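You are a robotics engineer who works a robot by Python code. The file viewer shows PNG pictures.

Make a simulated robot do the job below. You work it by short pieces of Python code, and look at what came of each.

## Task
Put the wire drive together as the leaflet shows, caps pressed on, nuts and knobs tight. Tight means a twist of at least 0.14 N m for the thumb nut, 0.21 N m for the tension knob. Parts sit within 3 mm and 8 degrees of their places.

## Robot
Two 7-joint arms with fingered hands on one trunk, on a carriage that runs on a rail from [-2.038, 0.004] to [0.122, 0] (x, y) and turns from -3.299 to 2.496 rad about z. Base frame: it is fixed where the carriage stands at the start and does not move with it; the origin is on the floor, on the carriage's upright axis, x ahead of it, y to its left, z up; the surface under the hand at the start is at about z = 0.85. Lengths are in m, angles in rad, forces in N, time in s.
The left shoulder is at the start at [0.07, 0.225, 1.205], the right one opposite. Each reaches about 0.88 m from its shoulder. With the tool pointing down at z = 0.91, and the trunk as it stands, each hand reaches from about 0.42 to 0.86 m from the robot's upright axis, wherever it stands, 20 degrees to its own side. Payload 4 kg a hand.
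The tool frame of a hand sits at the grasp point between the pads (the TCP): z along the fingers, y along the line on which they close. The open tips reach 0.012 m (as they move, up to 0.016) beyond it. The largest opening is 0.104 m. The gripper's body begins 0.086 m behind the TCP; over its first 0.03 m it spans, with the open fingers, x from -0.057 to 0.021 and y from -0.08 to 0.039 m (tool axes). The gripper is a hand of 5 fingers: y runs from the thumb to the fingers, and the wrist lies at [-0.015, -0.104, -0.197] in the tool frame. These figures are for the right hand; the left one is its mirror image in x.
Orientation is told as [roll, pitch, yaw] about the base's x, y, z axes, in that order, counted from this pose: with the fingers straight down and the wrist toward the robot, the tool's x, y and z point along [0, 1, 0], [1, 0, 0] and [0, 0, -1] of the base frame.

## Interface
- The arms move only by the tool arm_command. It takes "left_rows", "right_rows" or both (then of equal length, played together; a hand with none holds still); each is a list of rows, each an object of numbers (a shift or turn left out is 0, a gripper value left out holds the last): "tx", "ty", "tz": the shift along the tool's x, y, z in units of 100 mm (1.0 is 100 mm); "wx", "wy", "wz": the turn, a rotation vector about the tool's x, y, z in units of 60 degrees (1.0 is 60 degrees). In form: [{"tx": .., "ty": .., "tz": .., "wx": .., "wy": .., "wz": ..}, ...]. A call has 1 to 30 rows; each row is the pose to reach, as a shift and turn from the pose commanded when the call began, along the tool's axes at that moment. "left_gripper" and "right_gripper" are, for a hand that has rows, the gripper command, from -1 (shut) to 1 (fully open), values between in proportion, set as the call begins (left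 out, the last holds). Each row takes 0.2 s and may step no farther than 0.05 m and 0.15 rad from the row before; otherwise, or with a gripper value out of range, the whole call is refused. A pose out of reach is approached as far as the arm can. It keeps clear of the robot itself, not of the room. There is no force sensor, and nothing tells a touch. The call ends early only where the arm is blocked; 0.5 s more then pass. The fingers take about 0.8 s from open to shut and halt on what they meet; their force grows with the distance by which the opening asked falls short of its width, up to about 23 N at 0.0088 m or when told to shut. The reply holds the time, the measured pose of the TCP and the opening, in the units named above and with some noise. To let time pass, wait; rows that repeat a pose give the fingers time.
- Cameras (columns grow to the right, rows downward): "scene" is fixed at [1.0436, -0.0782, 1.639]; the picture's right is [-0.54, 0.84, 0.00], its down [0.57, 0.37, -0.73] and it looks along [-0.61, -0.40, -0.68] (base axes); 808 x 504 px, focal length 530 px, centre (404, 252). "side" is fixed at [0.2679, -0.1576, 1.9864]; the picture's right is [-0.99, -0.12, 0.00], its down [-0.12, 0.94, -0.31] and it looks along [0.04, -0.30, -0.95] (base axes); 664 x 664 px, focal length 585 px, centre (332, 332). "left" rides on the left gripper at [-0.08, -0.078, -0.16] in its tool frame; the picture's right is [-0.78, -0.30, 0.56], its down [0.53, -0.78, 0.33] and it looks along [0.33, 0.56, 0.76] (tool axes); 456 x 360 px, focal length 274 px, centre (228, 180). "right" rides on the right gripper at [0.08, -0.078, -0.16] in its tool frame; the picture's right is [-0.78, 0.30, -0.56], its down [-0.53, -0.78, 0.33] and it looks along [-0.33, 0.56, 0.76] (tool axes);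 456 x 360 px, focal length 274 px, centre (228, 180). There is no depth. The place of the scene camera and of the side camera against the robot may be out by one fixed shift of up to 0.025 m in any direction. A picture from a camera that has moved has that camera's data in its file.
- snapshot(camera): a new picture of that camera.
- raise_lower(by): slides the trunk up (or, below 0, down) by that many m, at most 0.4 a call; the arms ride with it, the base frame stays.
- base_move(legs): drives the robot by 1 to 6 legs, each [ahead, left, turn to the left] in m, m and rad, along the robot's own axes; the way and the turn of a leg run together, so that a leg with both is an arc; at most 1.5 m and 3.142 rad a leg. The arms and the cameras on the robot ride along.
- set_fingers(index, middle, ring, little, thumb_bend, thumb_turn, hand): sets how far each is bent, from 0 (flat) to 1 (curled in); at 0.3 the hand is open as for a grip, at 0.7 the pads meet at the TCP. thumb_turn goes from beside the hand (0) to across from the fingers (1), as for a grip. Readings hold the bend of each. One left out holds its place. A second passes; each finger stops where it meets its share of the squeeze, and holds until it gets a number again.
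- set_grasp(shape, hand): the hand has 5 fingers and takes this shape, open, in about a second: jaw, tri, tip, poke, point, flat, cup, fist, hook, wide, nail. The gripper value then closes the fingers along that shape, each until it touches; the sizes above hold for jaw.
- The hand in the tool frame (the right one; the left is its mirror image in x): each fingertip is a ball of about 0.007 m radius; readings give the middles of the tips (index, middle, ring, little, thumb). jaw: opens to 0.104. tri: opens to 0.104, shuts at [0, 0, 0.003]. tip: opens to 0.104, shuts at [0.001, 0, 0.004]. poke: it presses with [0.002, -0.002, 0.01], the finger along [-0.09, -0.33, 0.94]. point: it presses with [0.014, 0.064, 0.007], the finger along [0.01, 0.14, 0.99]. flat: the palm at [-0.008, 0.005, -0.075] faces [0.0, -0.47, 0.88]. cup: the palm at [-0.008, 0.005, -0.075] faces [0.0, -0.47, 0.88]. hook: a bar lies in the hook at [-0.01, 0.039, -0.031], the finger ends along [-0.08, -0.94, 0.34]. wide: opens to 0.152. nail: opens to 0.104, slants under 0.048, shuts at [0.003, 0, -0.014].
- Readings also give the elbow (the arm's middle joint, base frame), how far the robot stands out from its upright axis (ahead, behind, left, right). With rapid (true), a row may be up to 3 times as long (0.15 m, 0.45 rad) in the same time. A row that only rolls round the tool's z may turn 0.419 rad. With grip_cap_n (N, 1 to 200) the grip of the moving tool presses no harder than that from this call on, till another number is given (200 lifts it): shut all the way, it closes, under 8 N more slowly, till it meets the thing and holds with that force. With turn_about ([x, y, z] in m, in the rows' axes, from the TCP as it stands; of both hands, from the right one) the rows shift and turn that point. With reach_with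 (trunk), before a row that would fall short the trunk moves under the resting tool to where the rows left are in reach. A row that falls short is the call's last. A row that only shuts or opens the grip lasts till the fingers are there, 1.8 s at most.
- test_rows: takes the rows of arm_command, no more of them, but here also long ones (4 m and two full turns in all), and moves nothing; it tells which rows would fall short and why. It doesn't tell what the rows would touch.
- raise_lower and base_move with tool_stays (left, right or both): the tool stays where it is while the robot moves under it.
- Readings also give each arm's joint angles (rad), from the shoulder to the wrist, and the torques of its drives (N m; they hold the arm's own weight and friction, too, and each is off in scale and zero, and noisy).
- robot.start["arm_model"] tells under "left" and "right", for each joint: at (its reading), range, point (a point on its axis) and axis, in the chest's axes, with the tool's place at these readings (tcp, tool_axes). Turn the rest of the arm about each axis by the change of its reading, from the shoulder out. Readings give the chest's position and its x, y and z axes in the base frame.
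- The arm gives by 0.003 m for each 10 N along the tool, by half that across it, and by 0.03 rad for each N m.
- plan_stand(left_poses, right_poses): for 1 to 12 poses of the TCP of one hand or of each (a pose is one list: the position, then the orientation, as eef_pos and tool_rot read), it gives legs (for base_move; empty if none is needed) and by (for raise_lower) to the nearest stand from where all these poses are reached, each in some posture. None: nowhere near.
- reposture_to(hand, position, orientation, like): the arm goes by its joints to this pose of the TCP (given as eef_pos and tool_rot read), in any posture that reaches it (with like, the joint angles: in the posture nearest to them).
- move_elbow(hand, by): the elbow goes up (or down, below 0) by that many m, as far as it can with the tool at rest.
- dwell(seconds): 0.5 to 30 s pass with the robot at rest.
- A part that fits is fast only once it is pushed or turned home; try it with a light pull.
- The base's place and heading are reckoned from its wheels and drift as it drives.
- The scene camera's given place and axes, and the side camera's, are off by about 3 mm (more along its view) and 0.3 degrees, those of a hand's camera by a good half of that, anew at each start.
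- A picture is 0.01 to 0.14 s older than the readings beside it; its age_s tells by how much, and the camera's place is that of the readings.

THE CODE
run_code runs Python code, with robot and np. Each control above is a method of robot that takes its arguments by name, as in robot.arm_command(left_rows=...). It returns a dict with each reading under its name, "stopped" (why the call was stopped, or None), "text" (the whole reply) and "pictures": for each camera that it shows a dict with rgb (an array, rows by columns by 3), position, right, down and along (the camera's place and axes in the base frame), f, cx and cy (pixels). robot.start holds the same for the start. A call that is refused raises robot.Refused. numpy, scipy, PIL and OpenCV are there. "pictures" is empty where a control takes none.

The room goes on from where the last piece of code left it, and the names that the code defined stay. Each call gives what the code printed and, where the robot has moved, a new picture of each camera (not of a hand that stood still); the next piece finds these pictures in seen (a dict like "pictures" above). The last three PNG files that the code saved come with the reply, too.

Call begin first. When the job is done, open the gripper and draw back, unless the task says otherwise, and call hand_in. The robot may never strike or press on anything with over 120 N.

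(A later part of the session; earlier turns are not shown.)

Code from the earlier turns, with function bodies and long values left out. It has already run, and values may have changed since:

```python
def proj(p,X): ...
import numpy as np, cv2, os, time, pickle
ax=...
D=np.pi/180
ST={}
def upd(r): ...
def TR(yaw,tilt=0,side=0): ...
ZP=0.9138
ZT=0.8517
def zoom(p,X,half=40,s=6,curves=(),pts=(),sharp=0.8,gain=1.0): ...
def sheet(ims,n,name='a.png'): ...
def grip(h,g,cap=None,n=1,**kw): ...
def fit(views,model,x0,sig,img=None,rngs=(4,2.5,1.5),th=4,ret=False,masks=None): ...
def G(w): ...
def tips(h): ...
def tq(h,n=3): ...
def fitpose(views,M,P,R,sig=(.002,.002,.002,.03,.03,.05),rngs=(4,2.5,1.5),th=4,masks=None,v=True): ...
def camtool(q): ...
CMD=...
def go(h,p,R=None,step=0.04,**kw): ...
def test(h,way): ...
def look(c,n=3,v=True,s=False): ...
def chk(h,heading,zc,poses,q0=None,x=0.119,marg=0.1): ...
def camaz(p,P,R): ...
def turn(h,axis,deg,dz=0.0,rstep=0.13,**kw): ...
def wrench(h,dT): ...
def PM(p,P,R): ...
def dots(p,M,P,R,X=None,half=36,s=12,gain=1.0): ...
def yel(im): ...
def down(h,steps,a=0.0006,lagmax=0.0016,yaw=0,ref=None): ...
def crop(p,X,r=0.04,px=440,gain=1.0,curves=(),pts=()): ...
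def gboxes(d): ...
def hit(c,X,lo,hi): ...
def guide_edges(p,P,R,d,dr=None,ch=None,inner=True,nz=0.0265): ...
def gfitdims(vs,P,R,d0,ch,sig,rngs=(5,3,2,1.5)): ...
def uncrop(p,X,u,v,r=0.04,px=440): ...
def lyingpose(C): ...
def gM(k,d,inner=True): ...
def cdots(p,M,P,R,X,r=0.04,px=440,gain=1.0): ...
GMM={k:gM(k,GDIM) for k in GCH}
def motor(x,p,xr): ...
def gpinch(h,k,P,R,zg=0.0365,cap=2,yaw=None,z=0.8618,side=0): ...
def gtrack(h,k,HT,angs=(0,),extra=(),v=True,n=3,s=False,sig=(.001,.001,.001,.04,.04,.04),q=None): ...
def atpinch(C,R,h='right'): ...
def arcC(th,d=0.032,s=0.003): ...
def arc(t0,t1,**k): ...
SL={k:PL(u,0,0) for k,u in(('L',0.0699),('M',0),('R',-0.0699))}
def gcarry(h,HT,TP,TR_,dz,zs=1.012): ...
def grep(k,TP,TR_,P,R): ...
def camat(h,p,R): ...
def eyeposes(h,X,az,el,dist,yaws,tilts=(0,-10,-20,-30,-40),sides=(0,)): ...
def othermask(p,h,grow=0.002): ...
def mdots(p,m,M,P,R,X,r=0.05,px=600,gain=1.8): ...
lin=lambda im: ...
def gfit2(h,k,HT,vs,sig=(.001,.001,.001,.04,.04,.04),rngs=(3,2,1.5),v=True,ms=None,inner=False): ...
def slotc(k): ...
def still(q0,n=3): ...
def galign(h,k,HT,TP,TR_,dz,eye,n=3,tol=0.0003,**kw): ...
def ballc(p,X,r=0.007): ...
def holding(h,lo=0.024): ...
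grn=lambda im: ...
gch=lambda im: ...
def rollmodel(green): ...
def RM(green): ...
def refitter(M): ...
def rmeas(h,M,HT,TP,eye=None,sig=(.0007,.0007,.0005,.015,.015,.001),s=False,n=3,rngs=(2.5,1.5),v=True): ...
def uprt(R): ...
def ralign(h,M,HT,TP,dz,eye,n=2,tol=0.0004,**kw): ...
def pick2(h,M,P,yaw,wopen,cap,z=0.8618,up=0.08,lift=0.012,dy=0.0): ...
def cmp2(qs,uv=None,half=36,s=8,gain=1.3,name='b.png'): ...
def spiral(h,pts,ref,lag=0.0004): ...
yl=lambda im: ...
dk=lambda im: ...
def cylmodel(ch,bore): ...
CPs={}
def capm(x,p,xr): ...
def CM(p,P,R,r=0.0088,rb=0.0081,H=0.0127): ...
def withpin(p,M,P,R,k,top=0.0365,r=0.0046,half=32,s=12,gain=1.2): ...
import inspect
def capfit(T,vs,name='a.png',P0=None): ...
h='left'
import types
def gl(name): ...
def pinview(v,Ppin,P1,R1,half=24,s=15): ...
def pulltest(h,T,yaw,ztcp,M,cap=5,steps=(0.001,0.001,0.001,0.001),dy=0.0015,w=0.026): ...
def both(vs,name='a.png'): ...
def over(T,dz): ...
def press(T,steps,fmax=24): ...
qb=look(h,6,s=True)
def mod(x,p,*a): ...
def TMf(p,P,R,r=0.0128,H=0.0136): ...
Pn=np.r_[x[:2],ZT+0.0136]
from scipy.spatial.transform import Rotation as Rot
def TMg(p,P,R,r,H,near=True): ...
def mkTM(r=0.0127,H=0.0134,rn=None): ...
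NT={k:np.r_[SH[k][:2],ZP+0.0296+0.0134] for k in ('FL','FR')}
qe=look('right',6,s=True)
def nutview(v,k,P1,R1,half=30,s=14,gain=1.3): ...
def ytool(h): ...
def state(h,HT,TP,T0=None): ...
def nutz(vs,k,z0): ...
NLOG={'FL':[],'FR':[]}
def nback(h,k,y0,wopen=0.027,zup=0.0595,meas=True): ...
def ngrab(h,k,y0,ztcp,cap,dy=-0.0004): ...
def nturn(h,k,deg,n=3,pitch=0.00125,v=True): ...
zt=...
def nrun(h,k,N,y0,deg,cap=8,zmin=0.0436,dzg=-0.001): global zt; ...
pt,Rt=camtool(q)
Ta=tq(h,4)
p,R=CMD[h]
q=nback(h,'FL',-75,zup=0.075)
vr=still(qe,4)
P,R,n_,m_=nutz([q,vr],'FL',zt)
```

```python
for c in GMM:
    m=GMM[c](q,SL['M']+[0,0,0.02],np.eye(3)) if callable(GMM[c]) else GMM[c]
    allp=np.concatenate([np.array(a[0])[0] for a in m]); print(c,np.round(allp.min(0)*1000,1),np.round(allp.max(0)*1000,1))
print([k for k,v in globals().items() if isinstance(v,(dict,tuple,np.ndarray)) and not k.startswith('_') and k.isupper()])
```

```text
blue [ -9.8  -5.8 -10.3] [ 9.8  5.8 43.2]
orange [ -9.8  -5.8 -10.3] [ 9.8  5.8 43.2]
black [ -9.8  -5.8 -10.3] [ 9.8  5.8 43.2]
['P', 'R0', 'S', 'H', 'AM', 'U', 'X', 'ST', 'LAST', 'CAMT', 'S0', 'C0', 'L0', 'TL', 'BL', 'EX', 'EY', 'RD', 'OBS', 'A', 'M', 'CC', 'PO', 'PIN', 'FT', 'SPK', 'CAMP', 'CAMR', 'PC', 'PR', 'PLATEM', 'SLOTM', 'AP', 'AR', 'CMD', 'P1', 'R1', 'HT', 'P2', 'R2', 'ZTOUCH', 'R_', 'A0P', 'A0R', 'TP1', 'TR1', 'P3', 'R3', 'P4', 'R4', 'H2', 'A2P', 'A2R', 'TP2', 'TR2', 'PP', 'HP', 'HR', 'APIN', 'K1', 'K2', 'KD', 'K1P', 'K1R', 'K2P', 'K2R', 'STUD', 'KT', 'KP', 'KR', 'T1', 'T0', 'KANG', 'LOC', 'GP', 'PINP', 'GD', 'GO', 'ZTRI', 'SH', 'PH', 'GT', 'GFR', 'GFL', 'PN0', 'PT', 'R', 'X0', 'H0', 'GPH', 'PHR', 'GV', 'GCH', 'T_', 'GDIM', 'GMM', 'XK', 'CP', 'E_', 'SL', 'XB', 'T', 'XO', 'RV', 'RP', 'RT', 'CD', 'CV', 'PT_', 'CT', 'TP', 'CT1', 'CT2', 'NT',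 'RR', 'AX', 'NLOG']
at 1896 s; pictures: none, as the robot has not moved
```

```python
for nm in ['PP','RR','X','T0','Rg','Ra','Rb','Pa','Pb','Pg','a','b','c','g','d','t','pt','Rt','Rot','ok','ims','i','n_','m_','r_','H_','M_','inf','qq','Image','state']:
    u=gl(nm)
    if u: print(nm,u)
def guides(vs,name='a.png',show_=True):
    ims=[]
    for k,c in (('L','blue'),('M','black'),('R','orange')):
        P,R=fitpose(vs,GMM[c],SL[k].copy(),np.eye(3),sig=(0.001,0.001,0.002,0.03,0.03,0.05),rngs=(3,2,1.5),v=False)
        print(k,np.round((P-SL[k])*1000,2),'rot',np.round(Rot.from_matrix(R).as_rotvec()/D,1),fit.info['n'],round(fit.info['med'],2))
        ims+=[dots(v,GMM[c],SL[k],np.eye(3),X=SL[k]+[0,0,0.03],half=28,s=10,gain=1.5) for v in vs]
    if show_: sheet([ims[j*len(vs)+i] for i in range(len(vs)) for j in range(3)],3,name)
guides([q,vr])
```

```text
Rot ['rpy2R', 'R2rpy', 'tighten', 'galign', 'ralign']
L [ 0.97 -0.16  0.13] rot [ 0.3 -1.9 -1.3] 101 0.21
M [-0.58 -0.28  0.27] rot [-0.2  1.6  2.6] 157 0.22
R [ 0.04 -0.43  0.44] rot [-1.1 -0.2  0.9] 224 0.18
at 1896 s; pictures: a.png
```

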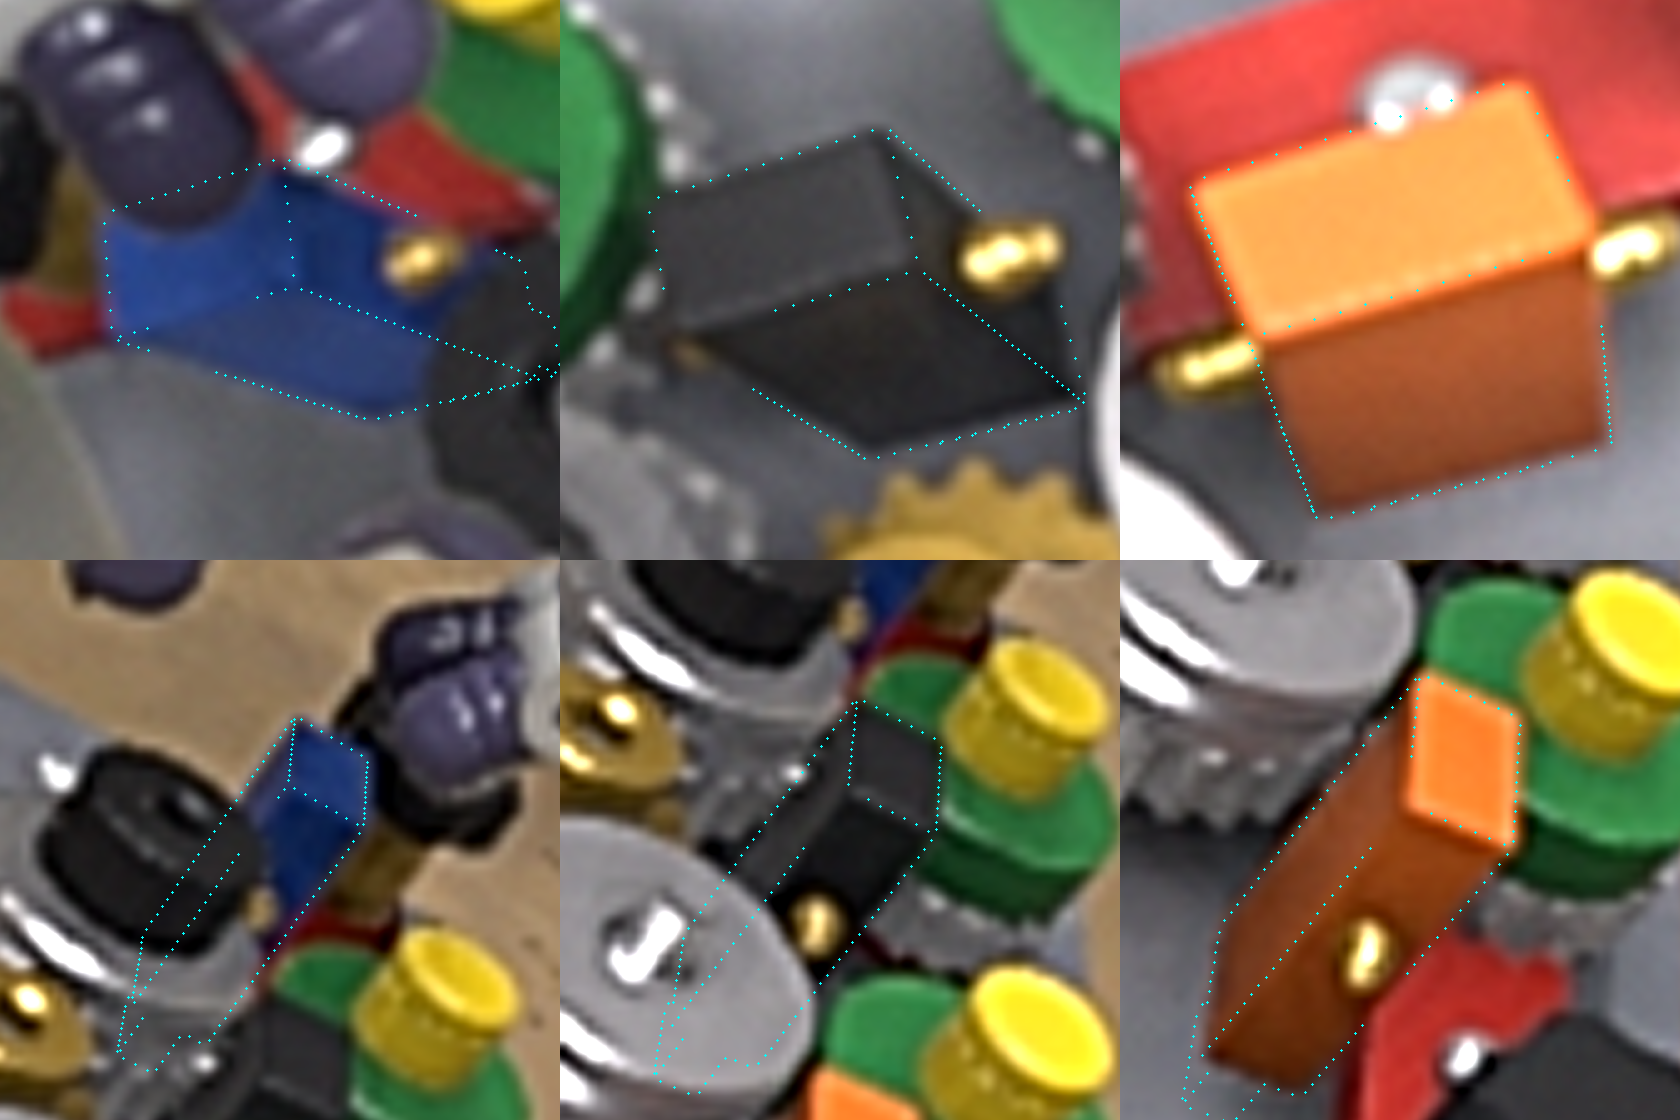

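```python
def twist(h,wopen=0.0255,n=6):
    "loaded torques, open, free torques"
    Tl=tq(h,n); ql=look(h,3,False); _,Rl=camtool(ql)
    p,R=CMD[h]
    grip(h,G(wopen),cap=6,n=3)
    Tf=tq(h,n); qf=look(h,3,False); _,Rf=camtool(qf)
    F,Mo=wrench(h,Tl-Tf)
    dy=(np.arctan2(Rl[1,1],Rl[0,1])-np.arctan2(Rf[1,1],Rf[0,1]))
    print('    twist %.3f  dJ7 %.3f  F %s  yaw give %.2f deg'%(Mo[2],(Tl-Tf)[6],np.round(F,1),dy/D))
    return Mo[2]
def nrun2(h,k,N,y0,deg,cap=12,zmin=0.0420,dzg=-0.0018,stop=0.08):
    global zt
    for i in range(N):
        q=nback(h,k,y0,wopen=0.0255,zup=0.058); vr=still(qe,4)
        P,R,n_,m_=nutz([q,vr],k,zt); NLOG[k].append(P[2]-ZP)
        print('nut',np.round((P-np.r_[NT[k][:2],ZP])*1000,2),n_,round(m_,2),q['nf'])
        zt=0.5*(P[2]+zt)
        ngrab(h,k,y0,max(zt+dzg,ZP+zmin),cap)
        ok=nturn(h,k,deg,n=2); print('    tips',tips(h)[:2],tips(h)[4])
        tw=twist(h)
        zt-=0.00125*deg/360
        if not ok or abs(tw)>stop: break
zt=ZP+0.0441
nrun2(h,'FL',4,-68,50)
```

```text
nut [-0.07  0.16 44.24] 52 0.07 (22, 37)
    (-93 lag [ 1.4  0.3 -0. ] yl 0.1 J7 0.06 w 17.1) (-118 lag [ 4.9 -2.3  0.3] yl 0.0 J7 0.20 w 15.5) STOP None
    tips [[-9.2, 15.9, 4.3], [9.5, 8.8, 2.8]] [1.3, -17.1, 3.0]
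    twist -0.173  dJ7 0.197  F [-7.8  2.5  2.6]  yaw give 0.21 deg
at 1915 s; pictures: scene, left, side
```

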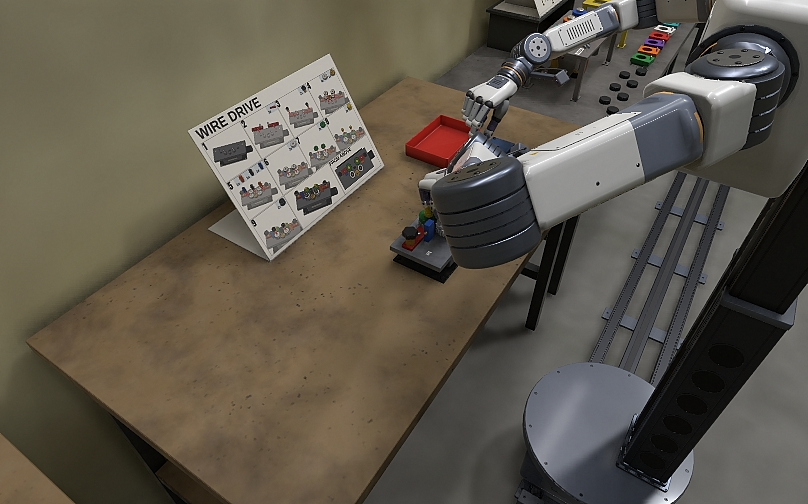

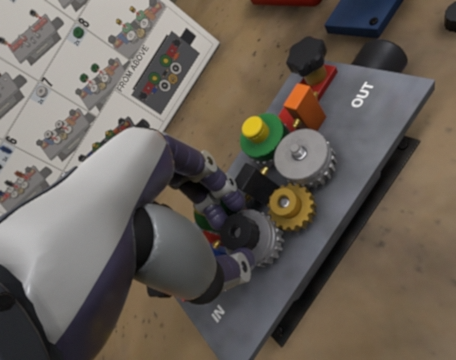

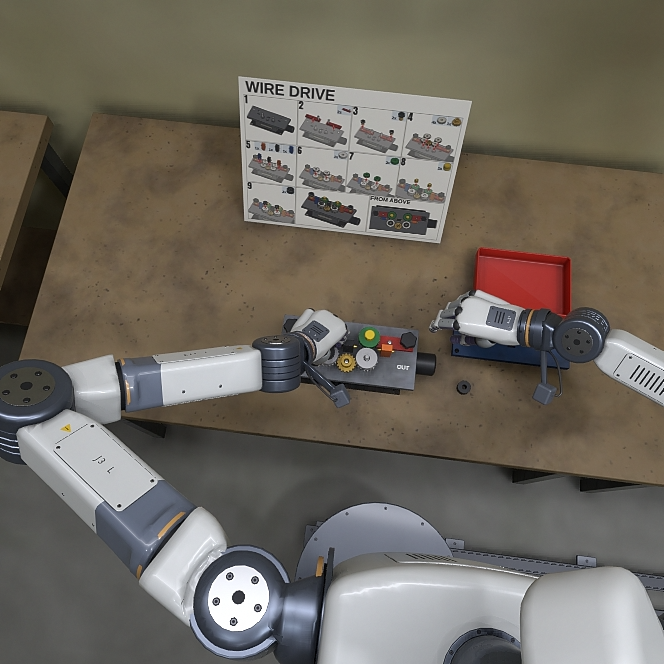

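```python
q=nback(h,'FL',-72,wopen=0.0255,zup=0.058); vr=still(qe,6)
P,R,n_,m_=nutz([q,vr],'FL',zt); print('nut',np.round((P-np.r_[NT['FL'][:2],ZP])*1000,2),n_,round(m_,2))
ngrab(h,'FL',-72,ZP+0.0425,12)
q=look(h,4); print(tips(h)); vr=still(qe,6)
sheet([zoom(q,NT['FL']+[0,-0.015,0],half=42,s=10,gain=1.6),zoom(vr,NT['FL']+[0,-0.018,0],half=30,s=14,gain=1.6)],2)
```

```text
nut [-0.1   0.17 44.26] 57 0.06
look left (18, 28) TCP [ 307.2 -450.4  955.9] -cmd mm [-0.7  0.8 -0.4] mrad [ 1.7 -0.4  2.4] w 0.0192
[[-8.7, 15.5, 3.7], [8.7, 15.0, 4.3], [26.1, -6.2, -63.2], [35.9, -7.7, -67.9], [-0.5, -17.7, 2.8]]
at 1922 s; pictures: scene, left, side, a.png
```

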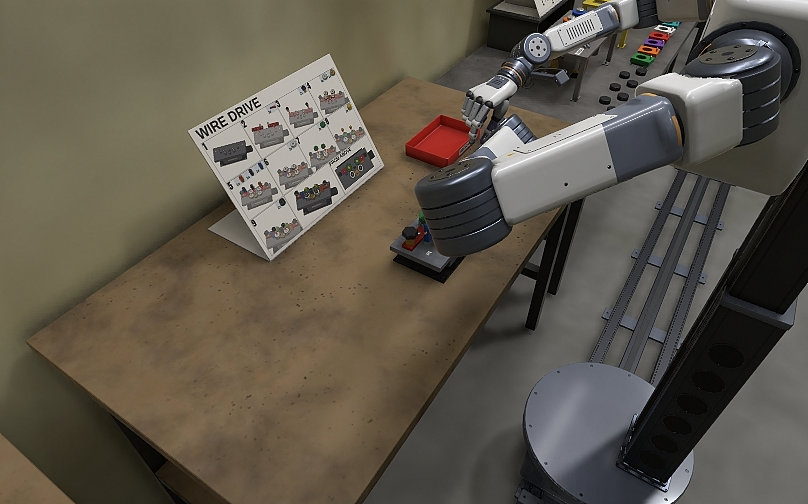

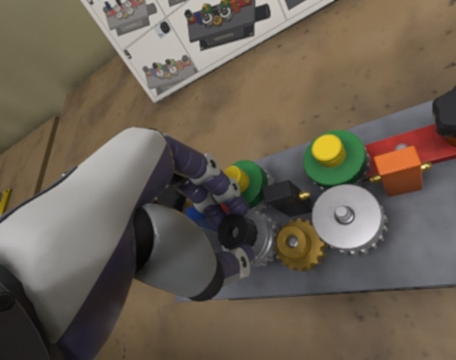

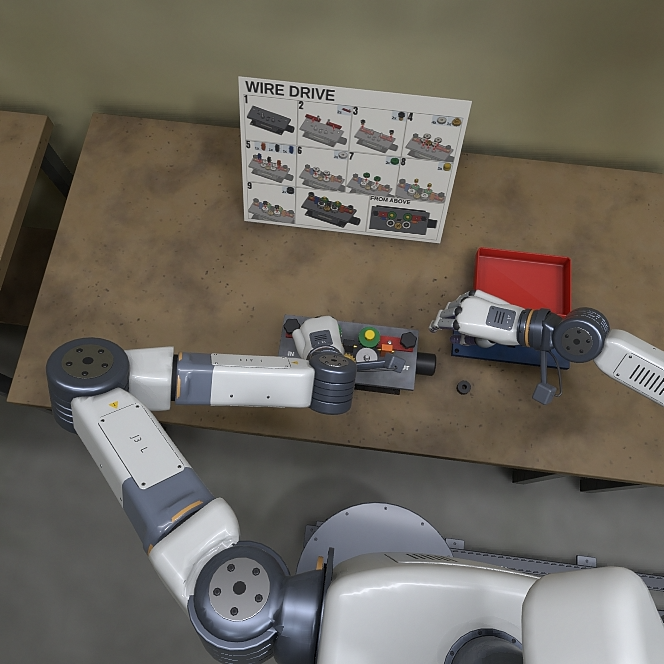

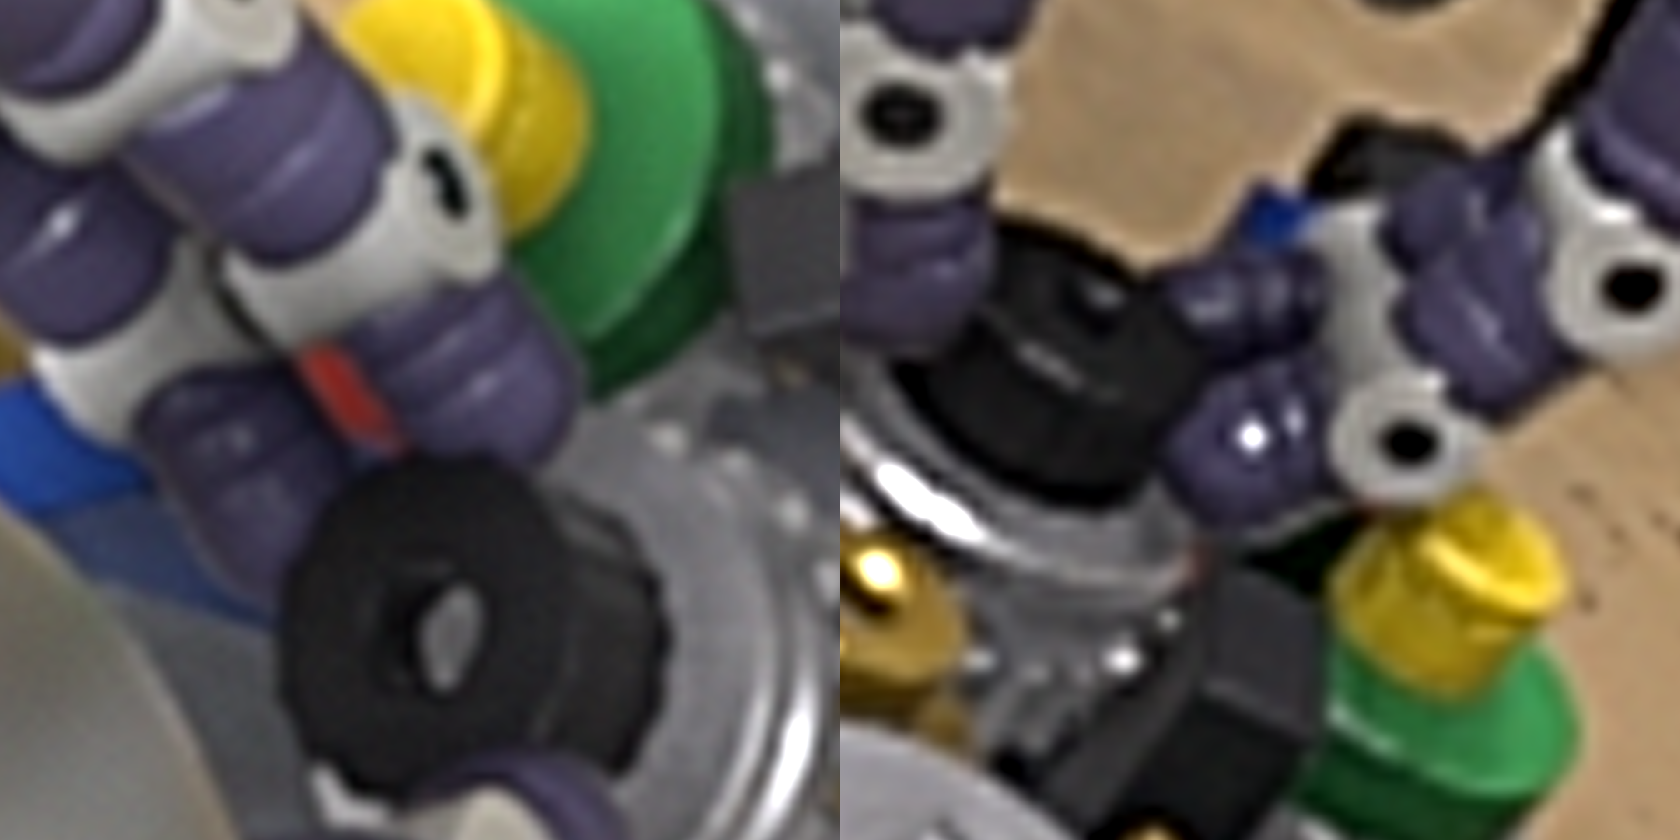

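```python
from scipy.ndimage import map_coordinates
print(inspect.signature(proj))
def radial(v,C,az0,az1,n=120,r0=0.0105,r1=0.0150):
    im=lin(v['rgb'].astype(np.float32)).mean(-1)
    A_=np.linspace(az0,az1,n)*D; rr=np.linspace(r0,r1,46)
    Xs=C+np.stack([np.outer(np.cos(A_),rr),np.outer(np.sin(A_),rr),np.zeros((n,len(rr)))],-1)
    uv=proj(v,Xs.reshape(-1,3)); uv=np.array(uv)[:,:2]
    I=map_coordinates(im,[uv[:,1],uv[:,0]],order=3).reshape(n,-1)
    lo=I[:,:5].mean(1); hi=I[:,-5:].mean(1)
    f=((hi[:,None]-I)/(hi-lo)[:,None])
    return A_,r0+f.mean(1)*(r1-r0),hi-lo
def harm(A_,r,Ns):
    out=[]
    for N in Ns:
        t=(A_-A_.mean())/(np.ptp(A_)/2)
        B=np.c_[np.cos(N*A_),np.sin(N*A_),np.vander(t,5)]
        c=np.linalg.lstsq(B,r,rcond=None)[0]
        out.append((N,np.hypot(c[0],c[1])*1000,(np.arctan2(c[1],c[0])/N/D)%(360/N)))
    return out
az,inc=camaz(qb,Pn,np.eye(3))
A_,r,c=radial(qb,np.r_[0.2556,-0.6361,ZT+0.0136],az+95,az+255)
print([(N,round(a,2)) for N,a,ph in harm(A_,r,range(6,31,2))])
A2,r2,c=radial(qb,np.r_[0.2556,-0.6361,ZT+0.0005],az-70,az+70)
print([(N,round(a,2)) for N,a,ph in harm(A2,r2,range(6,31,2))])
az,inc=camaz(q,NT['FL'],np.eye(3))
A3,r3,c=radial(q,np.r_[NT['FL'][:2],ZP+0.0308],az-45,az+70)
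print([(N,round(a,2)) for N,a,ph in harm(A3,r3,range(6,31,2))])
import matplotlib; matplotlib.use('Agg'); import matplotlib.pyplot as plt
fig,ax=plt.subplots(3,1,figsize=(10,7))
for a_,(AA,rr) in zip(ax,((A_,r),(A2,r2),(A3,r3))): a_.plot(AA/D,rr*1000)
fig.savefig('a.png')
```

```text
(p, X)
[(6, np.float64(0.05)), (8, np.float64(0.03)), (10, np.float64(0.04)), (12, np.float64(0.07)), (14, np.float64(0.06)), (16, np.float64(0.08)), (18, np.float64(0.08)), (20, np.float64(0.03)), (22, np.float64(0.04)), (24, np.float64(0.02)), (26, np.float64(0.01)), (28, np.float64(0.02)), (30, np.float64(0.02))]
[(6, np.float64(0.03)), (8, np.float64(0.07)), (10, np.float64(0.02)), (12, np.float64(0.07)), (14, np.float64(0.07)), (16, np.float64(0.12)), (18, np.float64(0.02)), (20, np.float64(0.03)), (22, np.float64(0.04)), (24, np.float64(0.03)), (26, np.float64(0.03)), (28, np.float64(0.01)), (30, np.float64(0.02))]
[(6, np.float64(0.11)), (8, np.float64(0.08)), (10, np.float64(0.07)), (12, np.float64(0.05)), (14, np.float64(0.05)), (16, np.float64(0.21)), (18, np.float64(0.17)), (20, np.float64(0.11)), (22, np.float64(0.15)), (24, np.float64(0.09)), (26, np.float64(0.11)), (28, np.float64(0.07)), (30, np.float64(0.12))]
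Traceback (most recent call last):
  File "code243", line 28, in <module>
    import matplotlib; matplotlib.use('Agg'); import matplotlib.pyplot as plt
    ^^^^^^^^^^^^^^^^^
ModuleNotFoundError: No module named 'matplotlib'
at 1922 s; pictures: none, as the robot has not moved
```

```python
def kphase(v,k,ztop):
    az,inc=camaz(v,NT[k],np.eye(3)); sg=1 if v['cam']=='left' else -1
    P,R,_,_=nutz([v],k,ztop)
    a0,a1=(az-35,az+70) if sg>0 else (az-70,az+35)
    A3,r3,c=radial(v,np.r_[P[:2],P[2]-0.0134],a0,a1)
    N,a,ph=harm(A3,r3,[16])[0]
    return ph,a
def tstep(h,k,deg,n,ztop,T0=None,recenter=False):
    ims=[]
    T0=tq(h,5) if T0 is None else T0
    for i in range(n+1):
        if i:
            p,R=CMD[h]; turn(h,p+R@np.array([0,-0.0004,0]),-deg,dz=0)
        q=look(h,4,False); pt,Rt=camtool(q); ph,a=kphase(q,k,ztop)
        F,Mo=wrench(h,tq(h,4)-T0); yw=np.arctan2(Rt[1,1],Rt[0,1])/D
        off=Rt.T@(np.r_[NT[k][:2],pt[2]]-pt)
        print('yaw %.1f ph %.1f (ph-yaw %.1f, a %.2f) nut in tool %s lag %s F %s Mz %.3f'%(yw,ph,(ph-yw)%22.5,a,np.round(off[:2]*1000,1),np.round((pt-CMD[h][0])*1000,1),np.round(F,1),Mo[2]),tips(h)[0][:2],tips(h)[1][:2],tips(h)[4][:2])
        ims.append(zoom(q,NT[k]-[0,0,0.005],half=22,s=10,gain=2.0))
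        if np.abs(pt-CMD[h][0]).max()>0.0035 or ST['stopped']: break
    sheet(ims,min(len(ims),4))
grip(h,-1,cap=20,n=3)
tstep(h,'FL',6,3,ZP+0.0442)
tw=twist(h)
```

```text
yaw -71.9 ph 20.0 (ph-yaw 1.9, a 0.23) nut in tool [0.7 0.3] lag [-0.9  0.5 -0.4] F [ 0.2 -0.1 -0.2] Mz -0.037 [-9.4, 15.4] [8.7, 15.0] [1.2, -18.0]
yaw -78.0 ph 22.1 (ph-yaw 10.1, a 0.23) nut in tool [-0.2  0.8] lag [-0.1  1.3 -0.2] F [-0.4 -0.  -0.8] Mz -0.161 [-9.4, 15.4] [8.7, 14.9] [-0.9, -16.8]
yaw -83.7 ph 22.1 (ph-yaw 15.8, a 0.22) nut in tool [-0.3  0.9] lag [ 0.2  1.3 -0.1] F [-2.4 -0.4 -0.9] Mz -0.330 [-8.6, 14.5] [10.0, 13.3] [0.8, -17.5]
yaw -89.8 ph 15.7 (ph-yaw 15.5, a 0.13) nut in tool [-2.1 -0.4] lag [ 2.1 -0.  -0.7] F [-10.8   2.2  -1.4] Mz -0.096 [-7.4, 14.7] [9.1, 9.7] [7.8, -12.0]
    twist 0.121  dJ7 0.630  F [-14.9   1.1   0.1]  yaw give 0.16 deg
at 1943 s; pictures: scene, left, side, a.png
```

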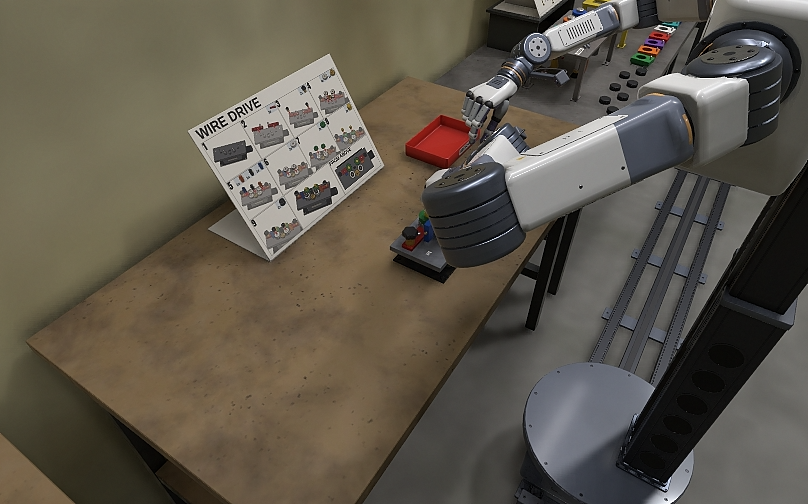

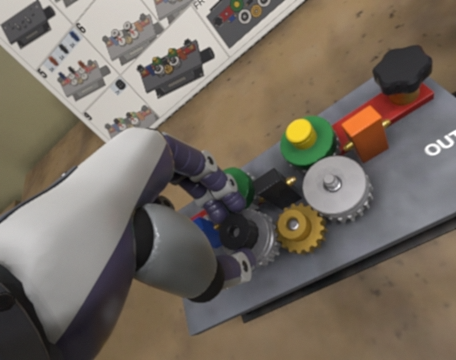

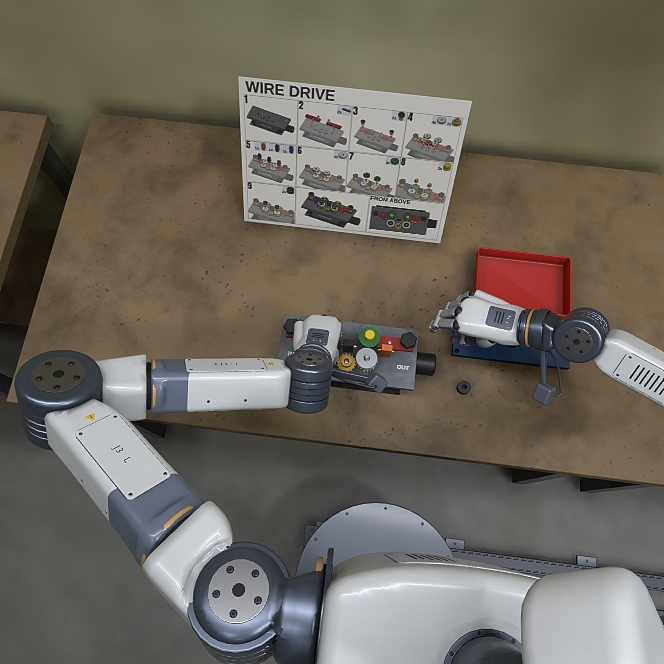

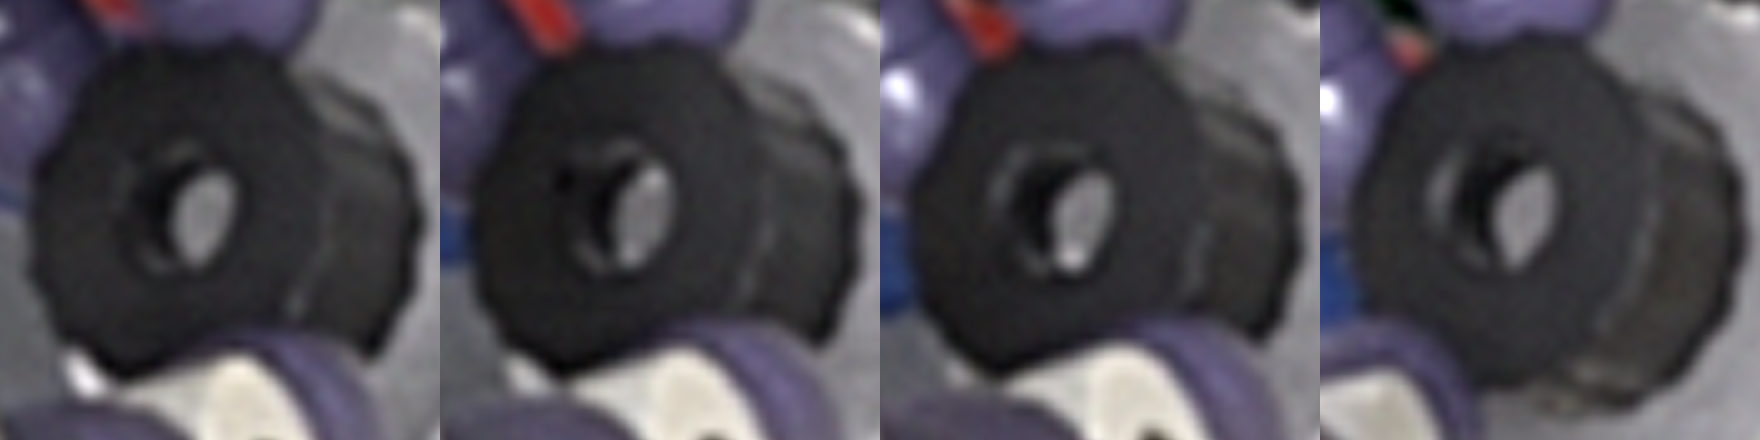

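```python
q=nback(h,'FL',-72,wopen=0.0255,zup=0.058); q=look(h,8,False,True); vr=still(qe,8)
P,R,n_,m_=nutz([q,vr],'FL',zt); print('nut',np.round((P-np.r_[NT['FL'][:2],ZP])*1000,2),'phase',np.round(kphase(q,'FL',P[2]),2))
qA,vA=q,vr
def tcheck(h,k,y0,degs,ztcp,cap=22,ztop=None):
    ngrab(h,k,y0,ztcp,10); grip(h,-1,cap=cap,n=3)
    T0=tq(h,6); q0=look(h,5,False); print('start phase',np.round(kphase(q0,k,ztop),2),tips(h))
    for d in degs:
        p,R=CMD[h]; turn(h,p+R@np.array([0,-0.0004,0]),-d)
        q=look(h,5,False); pt,Rt=camtool(q); F,Mo=wrench(h,tq(h,6)-T0)
        print('yaw %.1f'%(np.arctan2(Rt[1,1],Rt[0,1])/D),'phase',np.round(kphase(q,k,ztop),2),'lag',np.round((pt-CMD[h][0])*1000,1),'F',np.round(F,1),'Mz %.3f'%Mo[2],tips(h)[0][:2],tips(h)[1][:2],tips(h)[4][:2])
        if abs(Mo[2])>0.3 or np.hypot(*F[:2])>6: break
    return twist(h,n=8)
tw=tcheck(h,'FL',-72,[5,4,3],ZP+0.0422,ztop=ZP+0.0442)
q=nback(h,'FL',-72,wopen=0.0255,zup=0.058); q=look(h,8,False,True); vr=still(qe,8)
P,R,n_,m_=nutz([q,vr],'FL',zt); print('nut',np.round((P-np.r_[NT['FL'][:2],ZP])*1000,2),'phase',np.round(kphase(q,'FL',P[2]),2))
sheet([zoom(v,NT['FL']-[0,0,0.005],half=24,s=15,gain=2) for v in (qA,q,vA,vr)],2)
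```

```text
nut [ 0.09  0.02 43.94] phase [16.45  0.15]
start phase [16.    0.21] [[-9.7, 15.0, 3.8], [8.8, 13.7, 4.0], [24.9, -4.8, -64.8], [36.9, -6.0, -71.5], [1.1, -17.8, 2.8]]
yaw -77.1 phase [16.47  0.2 ] lag [0.4 0.4 0.9] F [-1.2 -0.8 -1.1] Mz 0.020 [-7.7, 14.9] [7.6, 14.0] [0.4, -17.7]
yaw -80.7 phase [16.74  0.2 ] lag [0.9 0.6 1. ] F [-2.9  0.2 -1.1] Mz -0.121 [-7.7, 14.9] [8.0, 13.5] [-0.3, -17.4]
yaw -83.3 phase [16.48  0.21] lag [0.8 0.6 1. ] F [-3.   0.  -1.2] Mz -0.229 [-7.7, 14.9] [8.0, 13.5] [1.1, -17.8]
    twist -0.247  dJ7 -0.100  F [-1.9 -2.3 -0.6]  yaw give 0.42 deg
nut [-0.    0.01 43.99] phase [15.74  0.17]
at 1976 s; pictures: scene, left, side, a.png
```

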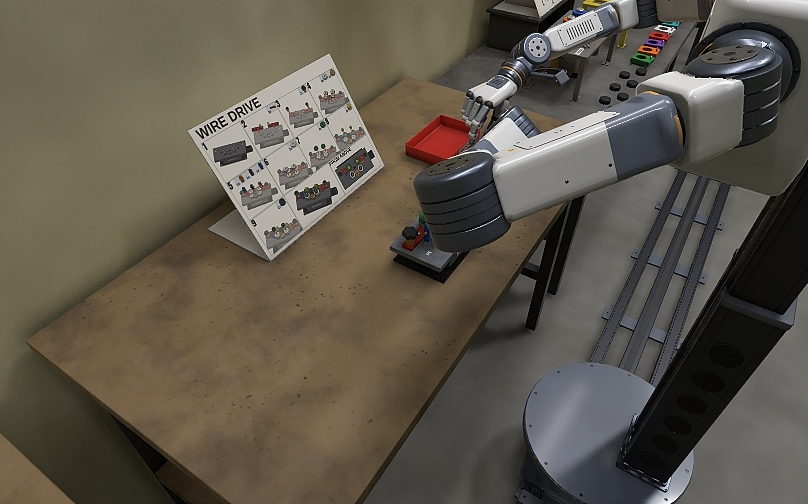

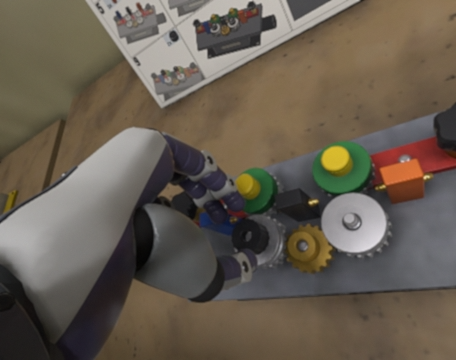

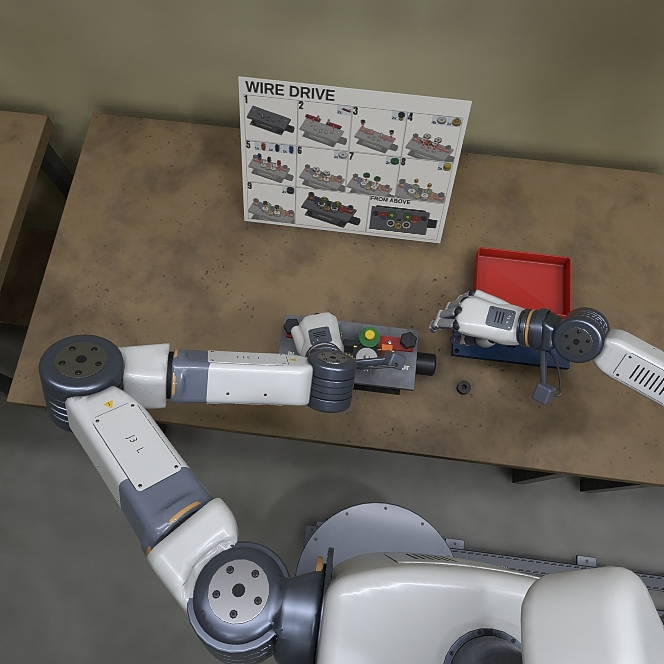

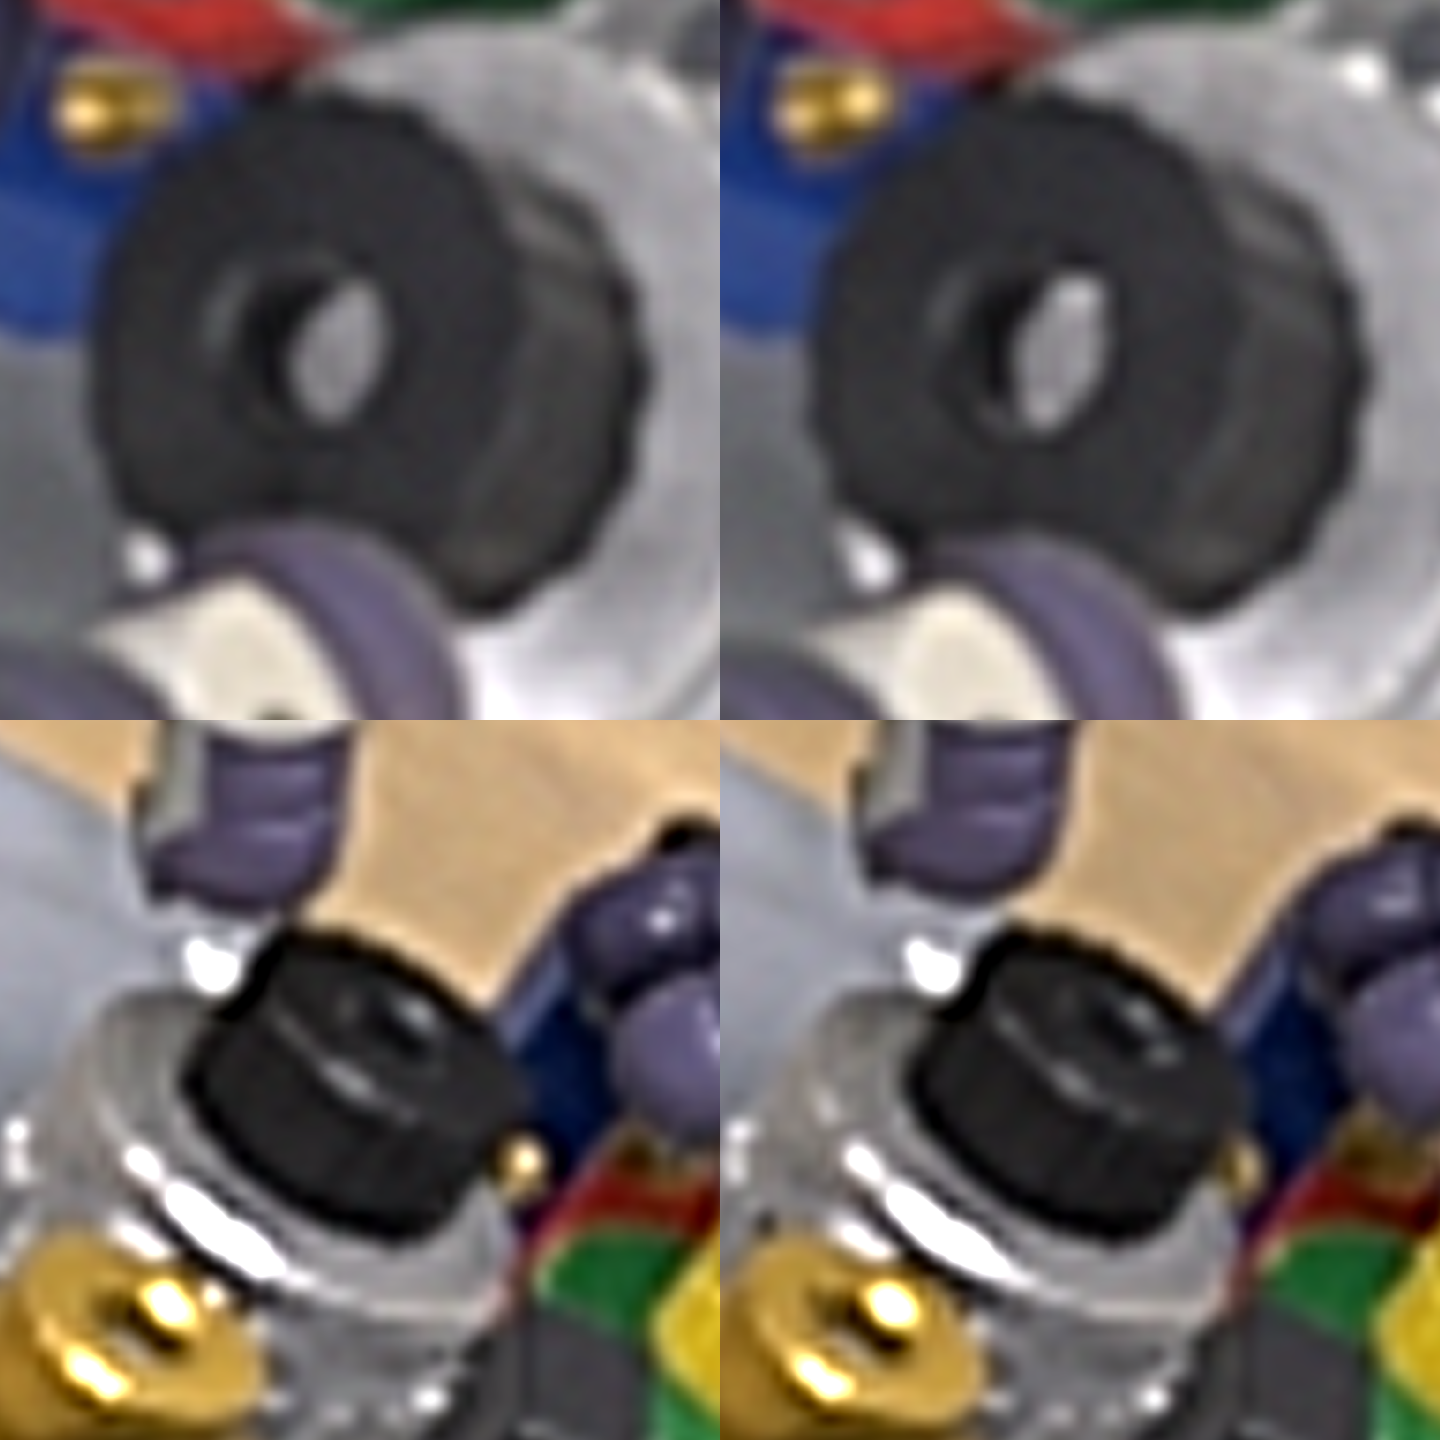

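```python
go('left',np.r_[NT['FL'][:2],1.01],TR(-90,0))
go('left',[0.42,-0.49,1.03],TR(-140,-10))
go('left',[0.42,-0.50,1.02],TR(-165,-24))
qe=look('left',4,s=True)
h='right'
T2=np.array(CPs['t2'][:3])
go(h,[0.06,-0.46,1.0],TR(-50,-5))
upd(robot.set_grasp(shape='tri',hand='right'))
grip(h,G(0.036),n=3)
q=look(h,s=True)
print(test(h,[(np.r_[T2[:2],0.95],TR(-60,0)),(np.r_[T2[:2],0.862],TR(-60,0))])[:300])
go(h,np.r_[T2[:2],0.96],TR(-60,0))
go(h,np.r_[T2[:2],0.905],TR(-60,0))
qb=look(h,6,s=True); print(ST['right_joint angles'])
TM=mkTM(rn=0.0124)
Pn,Rn=fitpose([qb],TM,np.r_[T2[:2],ZT+0.0136],np.eye(3),sig=(0.003,0.003,0.0002,0.002,0.002,0.001))
print(Pn)
sheet([dots(qb,TM,Pn,Rn,half=26,s=16,gain=2.2),dots(still(qe,6),TM,Pn,Rn,half=16,s=26,gain=2.2)],2)
```

```text
look left (18, 37) TCP [ 418.5 -499.1 1019.4] -cmd mm [-1.5  0.9 -0.6] mrad [ 4.6  1.  -1.8] w 0.0244
look right (30, 21) TCP [  59.5 -459.6  999.8] -cmd mm [-0.5  0.4 -0.2] mrad [-5.   0.1  2. ] w 0.0369
every row is in reach
right fingertips at the last pose, as now bent (base frame): [[0.061, -0.454, 0.859], [0.045, -0.462, 0.859], [0.015, -0.442, 0.918], [0.004, -0.447, 0.925], [0.027, -0.413, 0.86]]
look right (30, 6) TCP [  39.7 -437.1  905.7] -cmd mm [-0.3  0.6  0.7] mrad [ 5.3 -2.6 -4.3] w 0.0369
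[0.845, 0.761, -1.517, 2.058, 0.361, -1.018, 1.0]
 fit n 36 med px 0.11 d mm [ 0.12  0.09 -0.02] deg [-0.1  0.   0. ] sd [0.07 0.1  0.2 ] [0.1 0.1 0.1]
[ 0.0401 -0.4377  0.8653]
at 1987 s; pictures: scene, right, left, side, a.png
```

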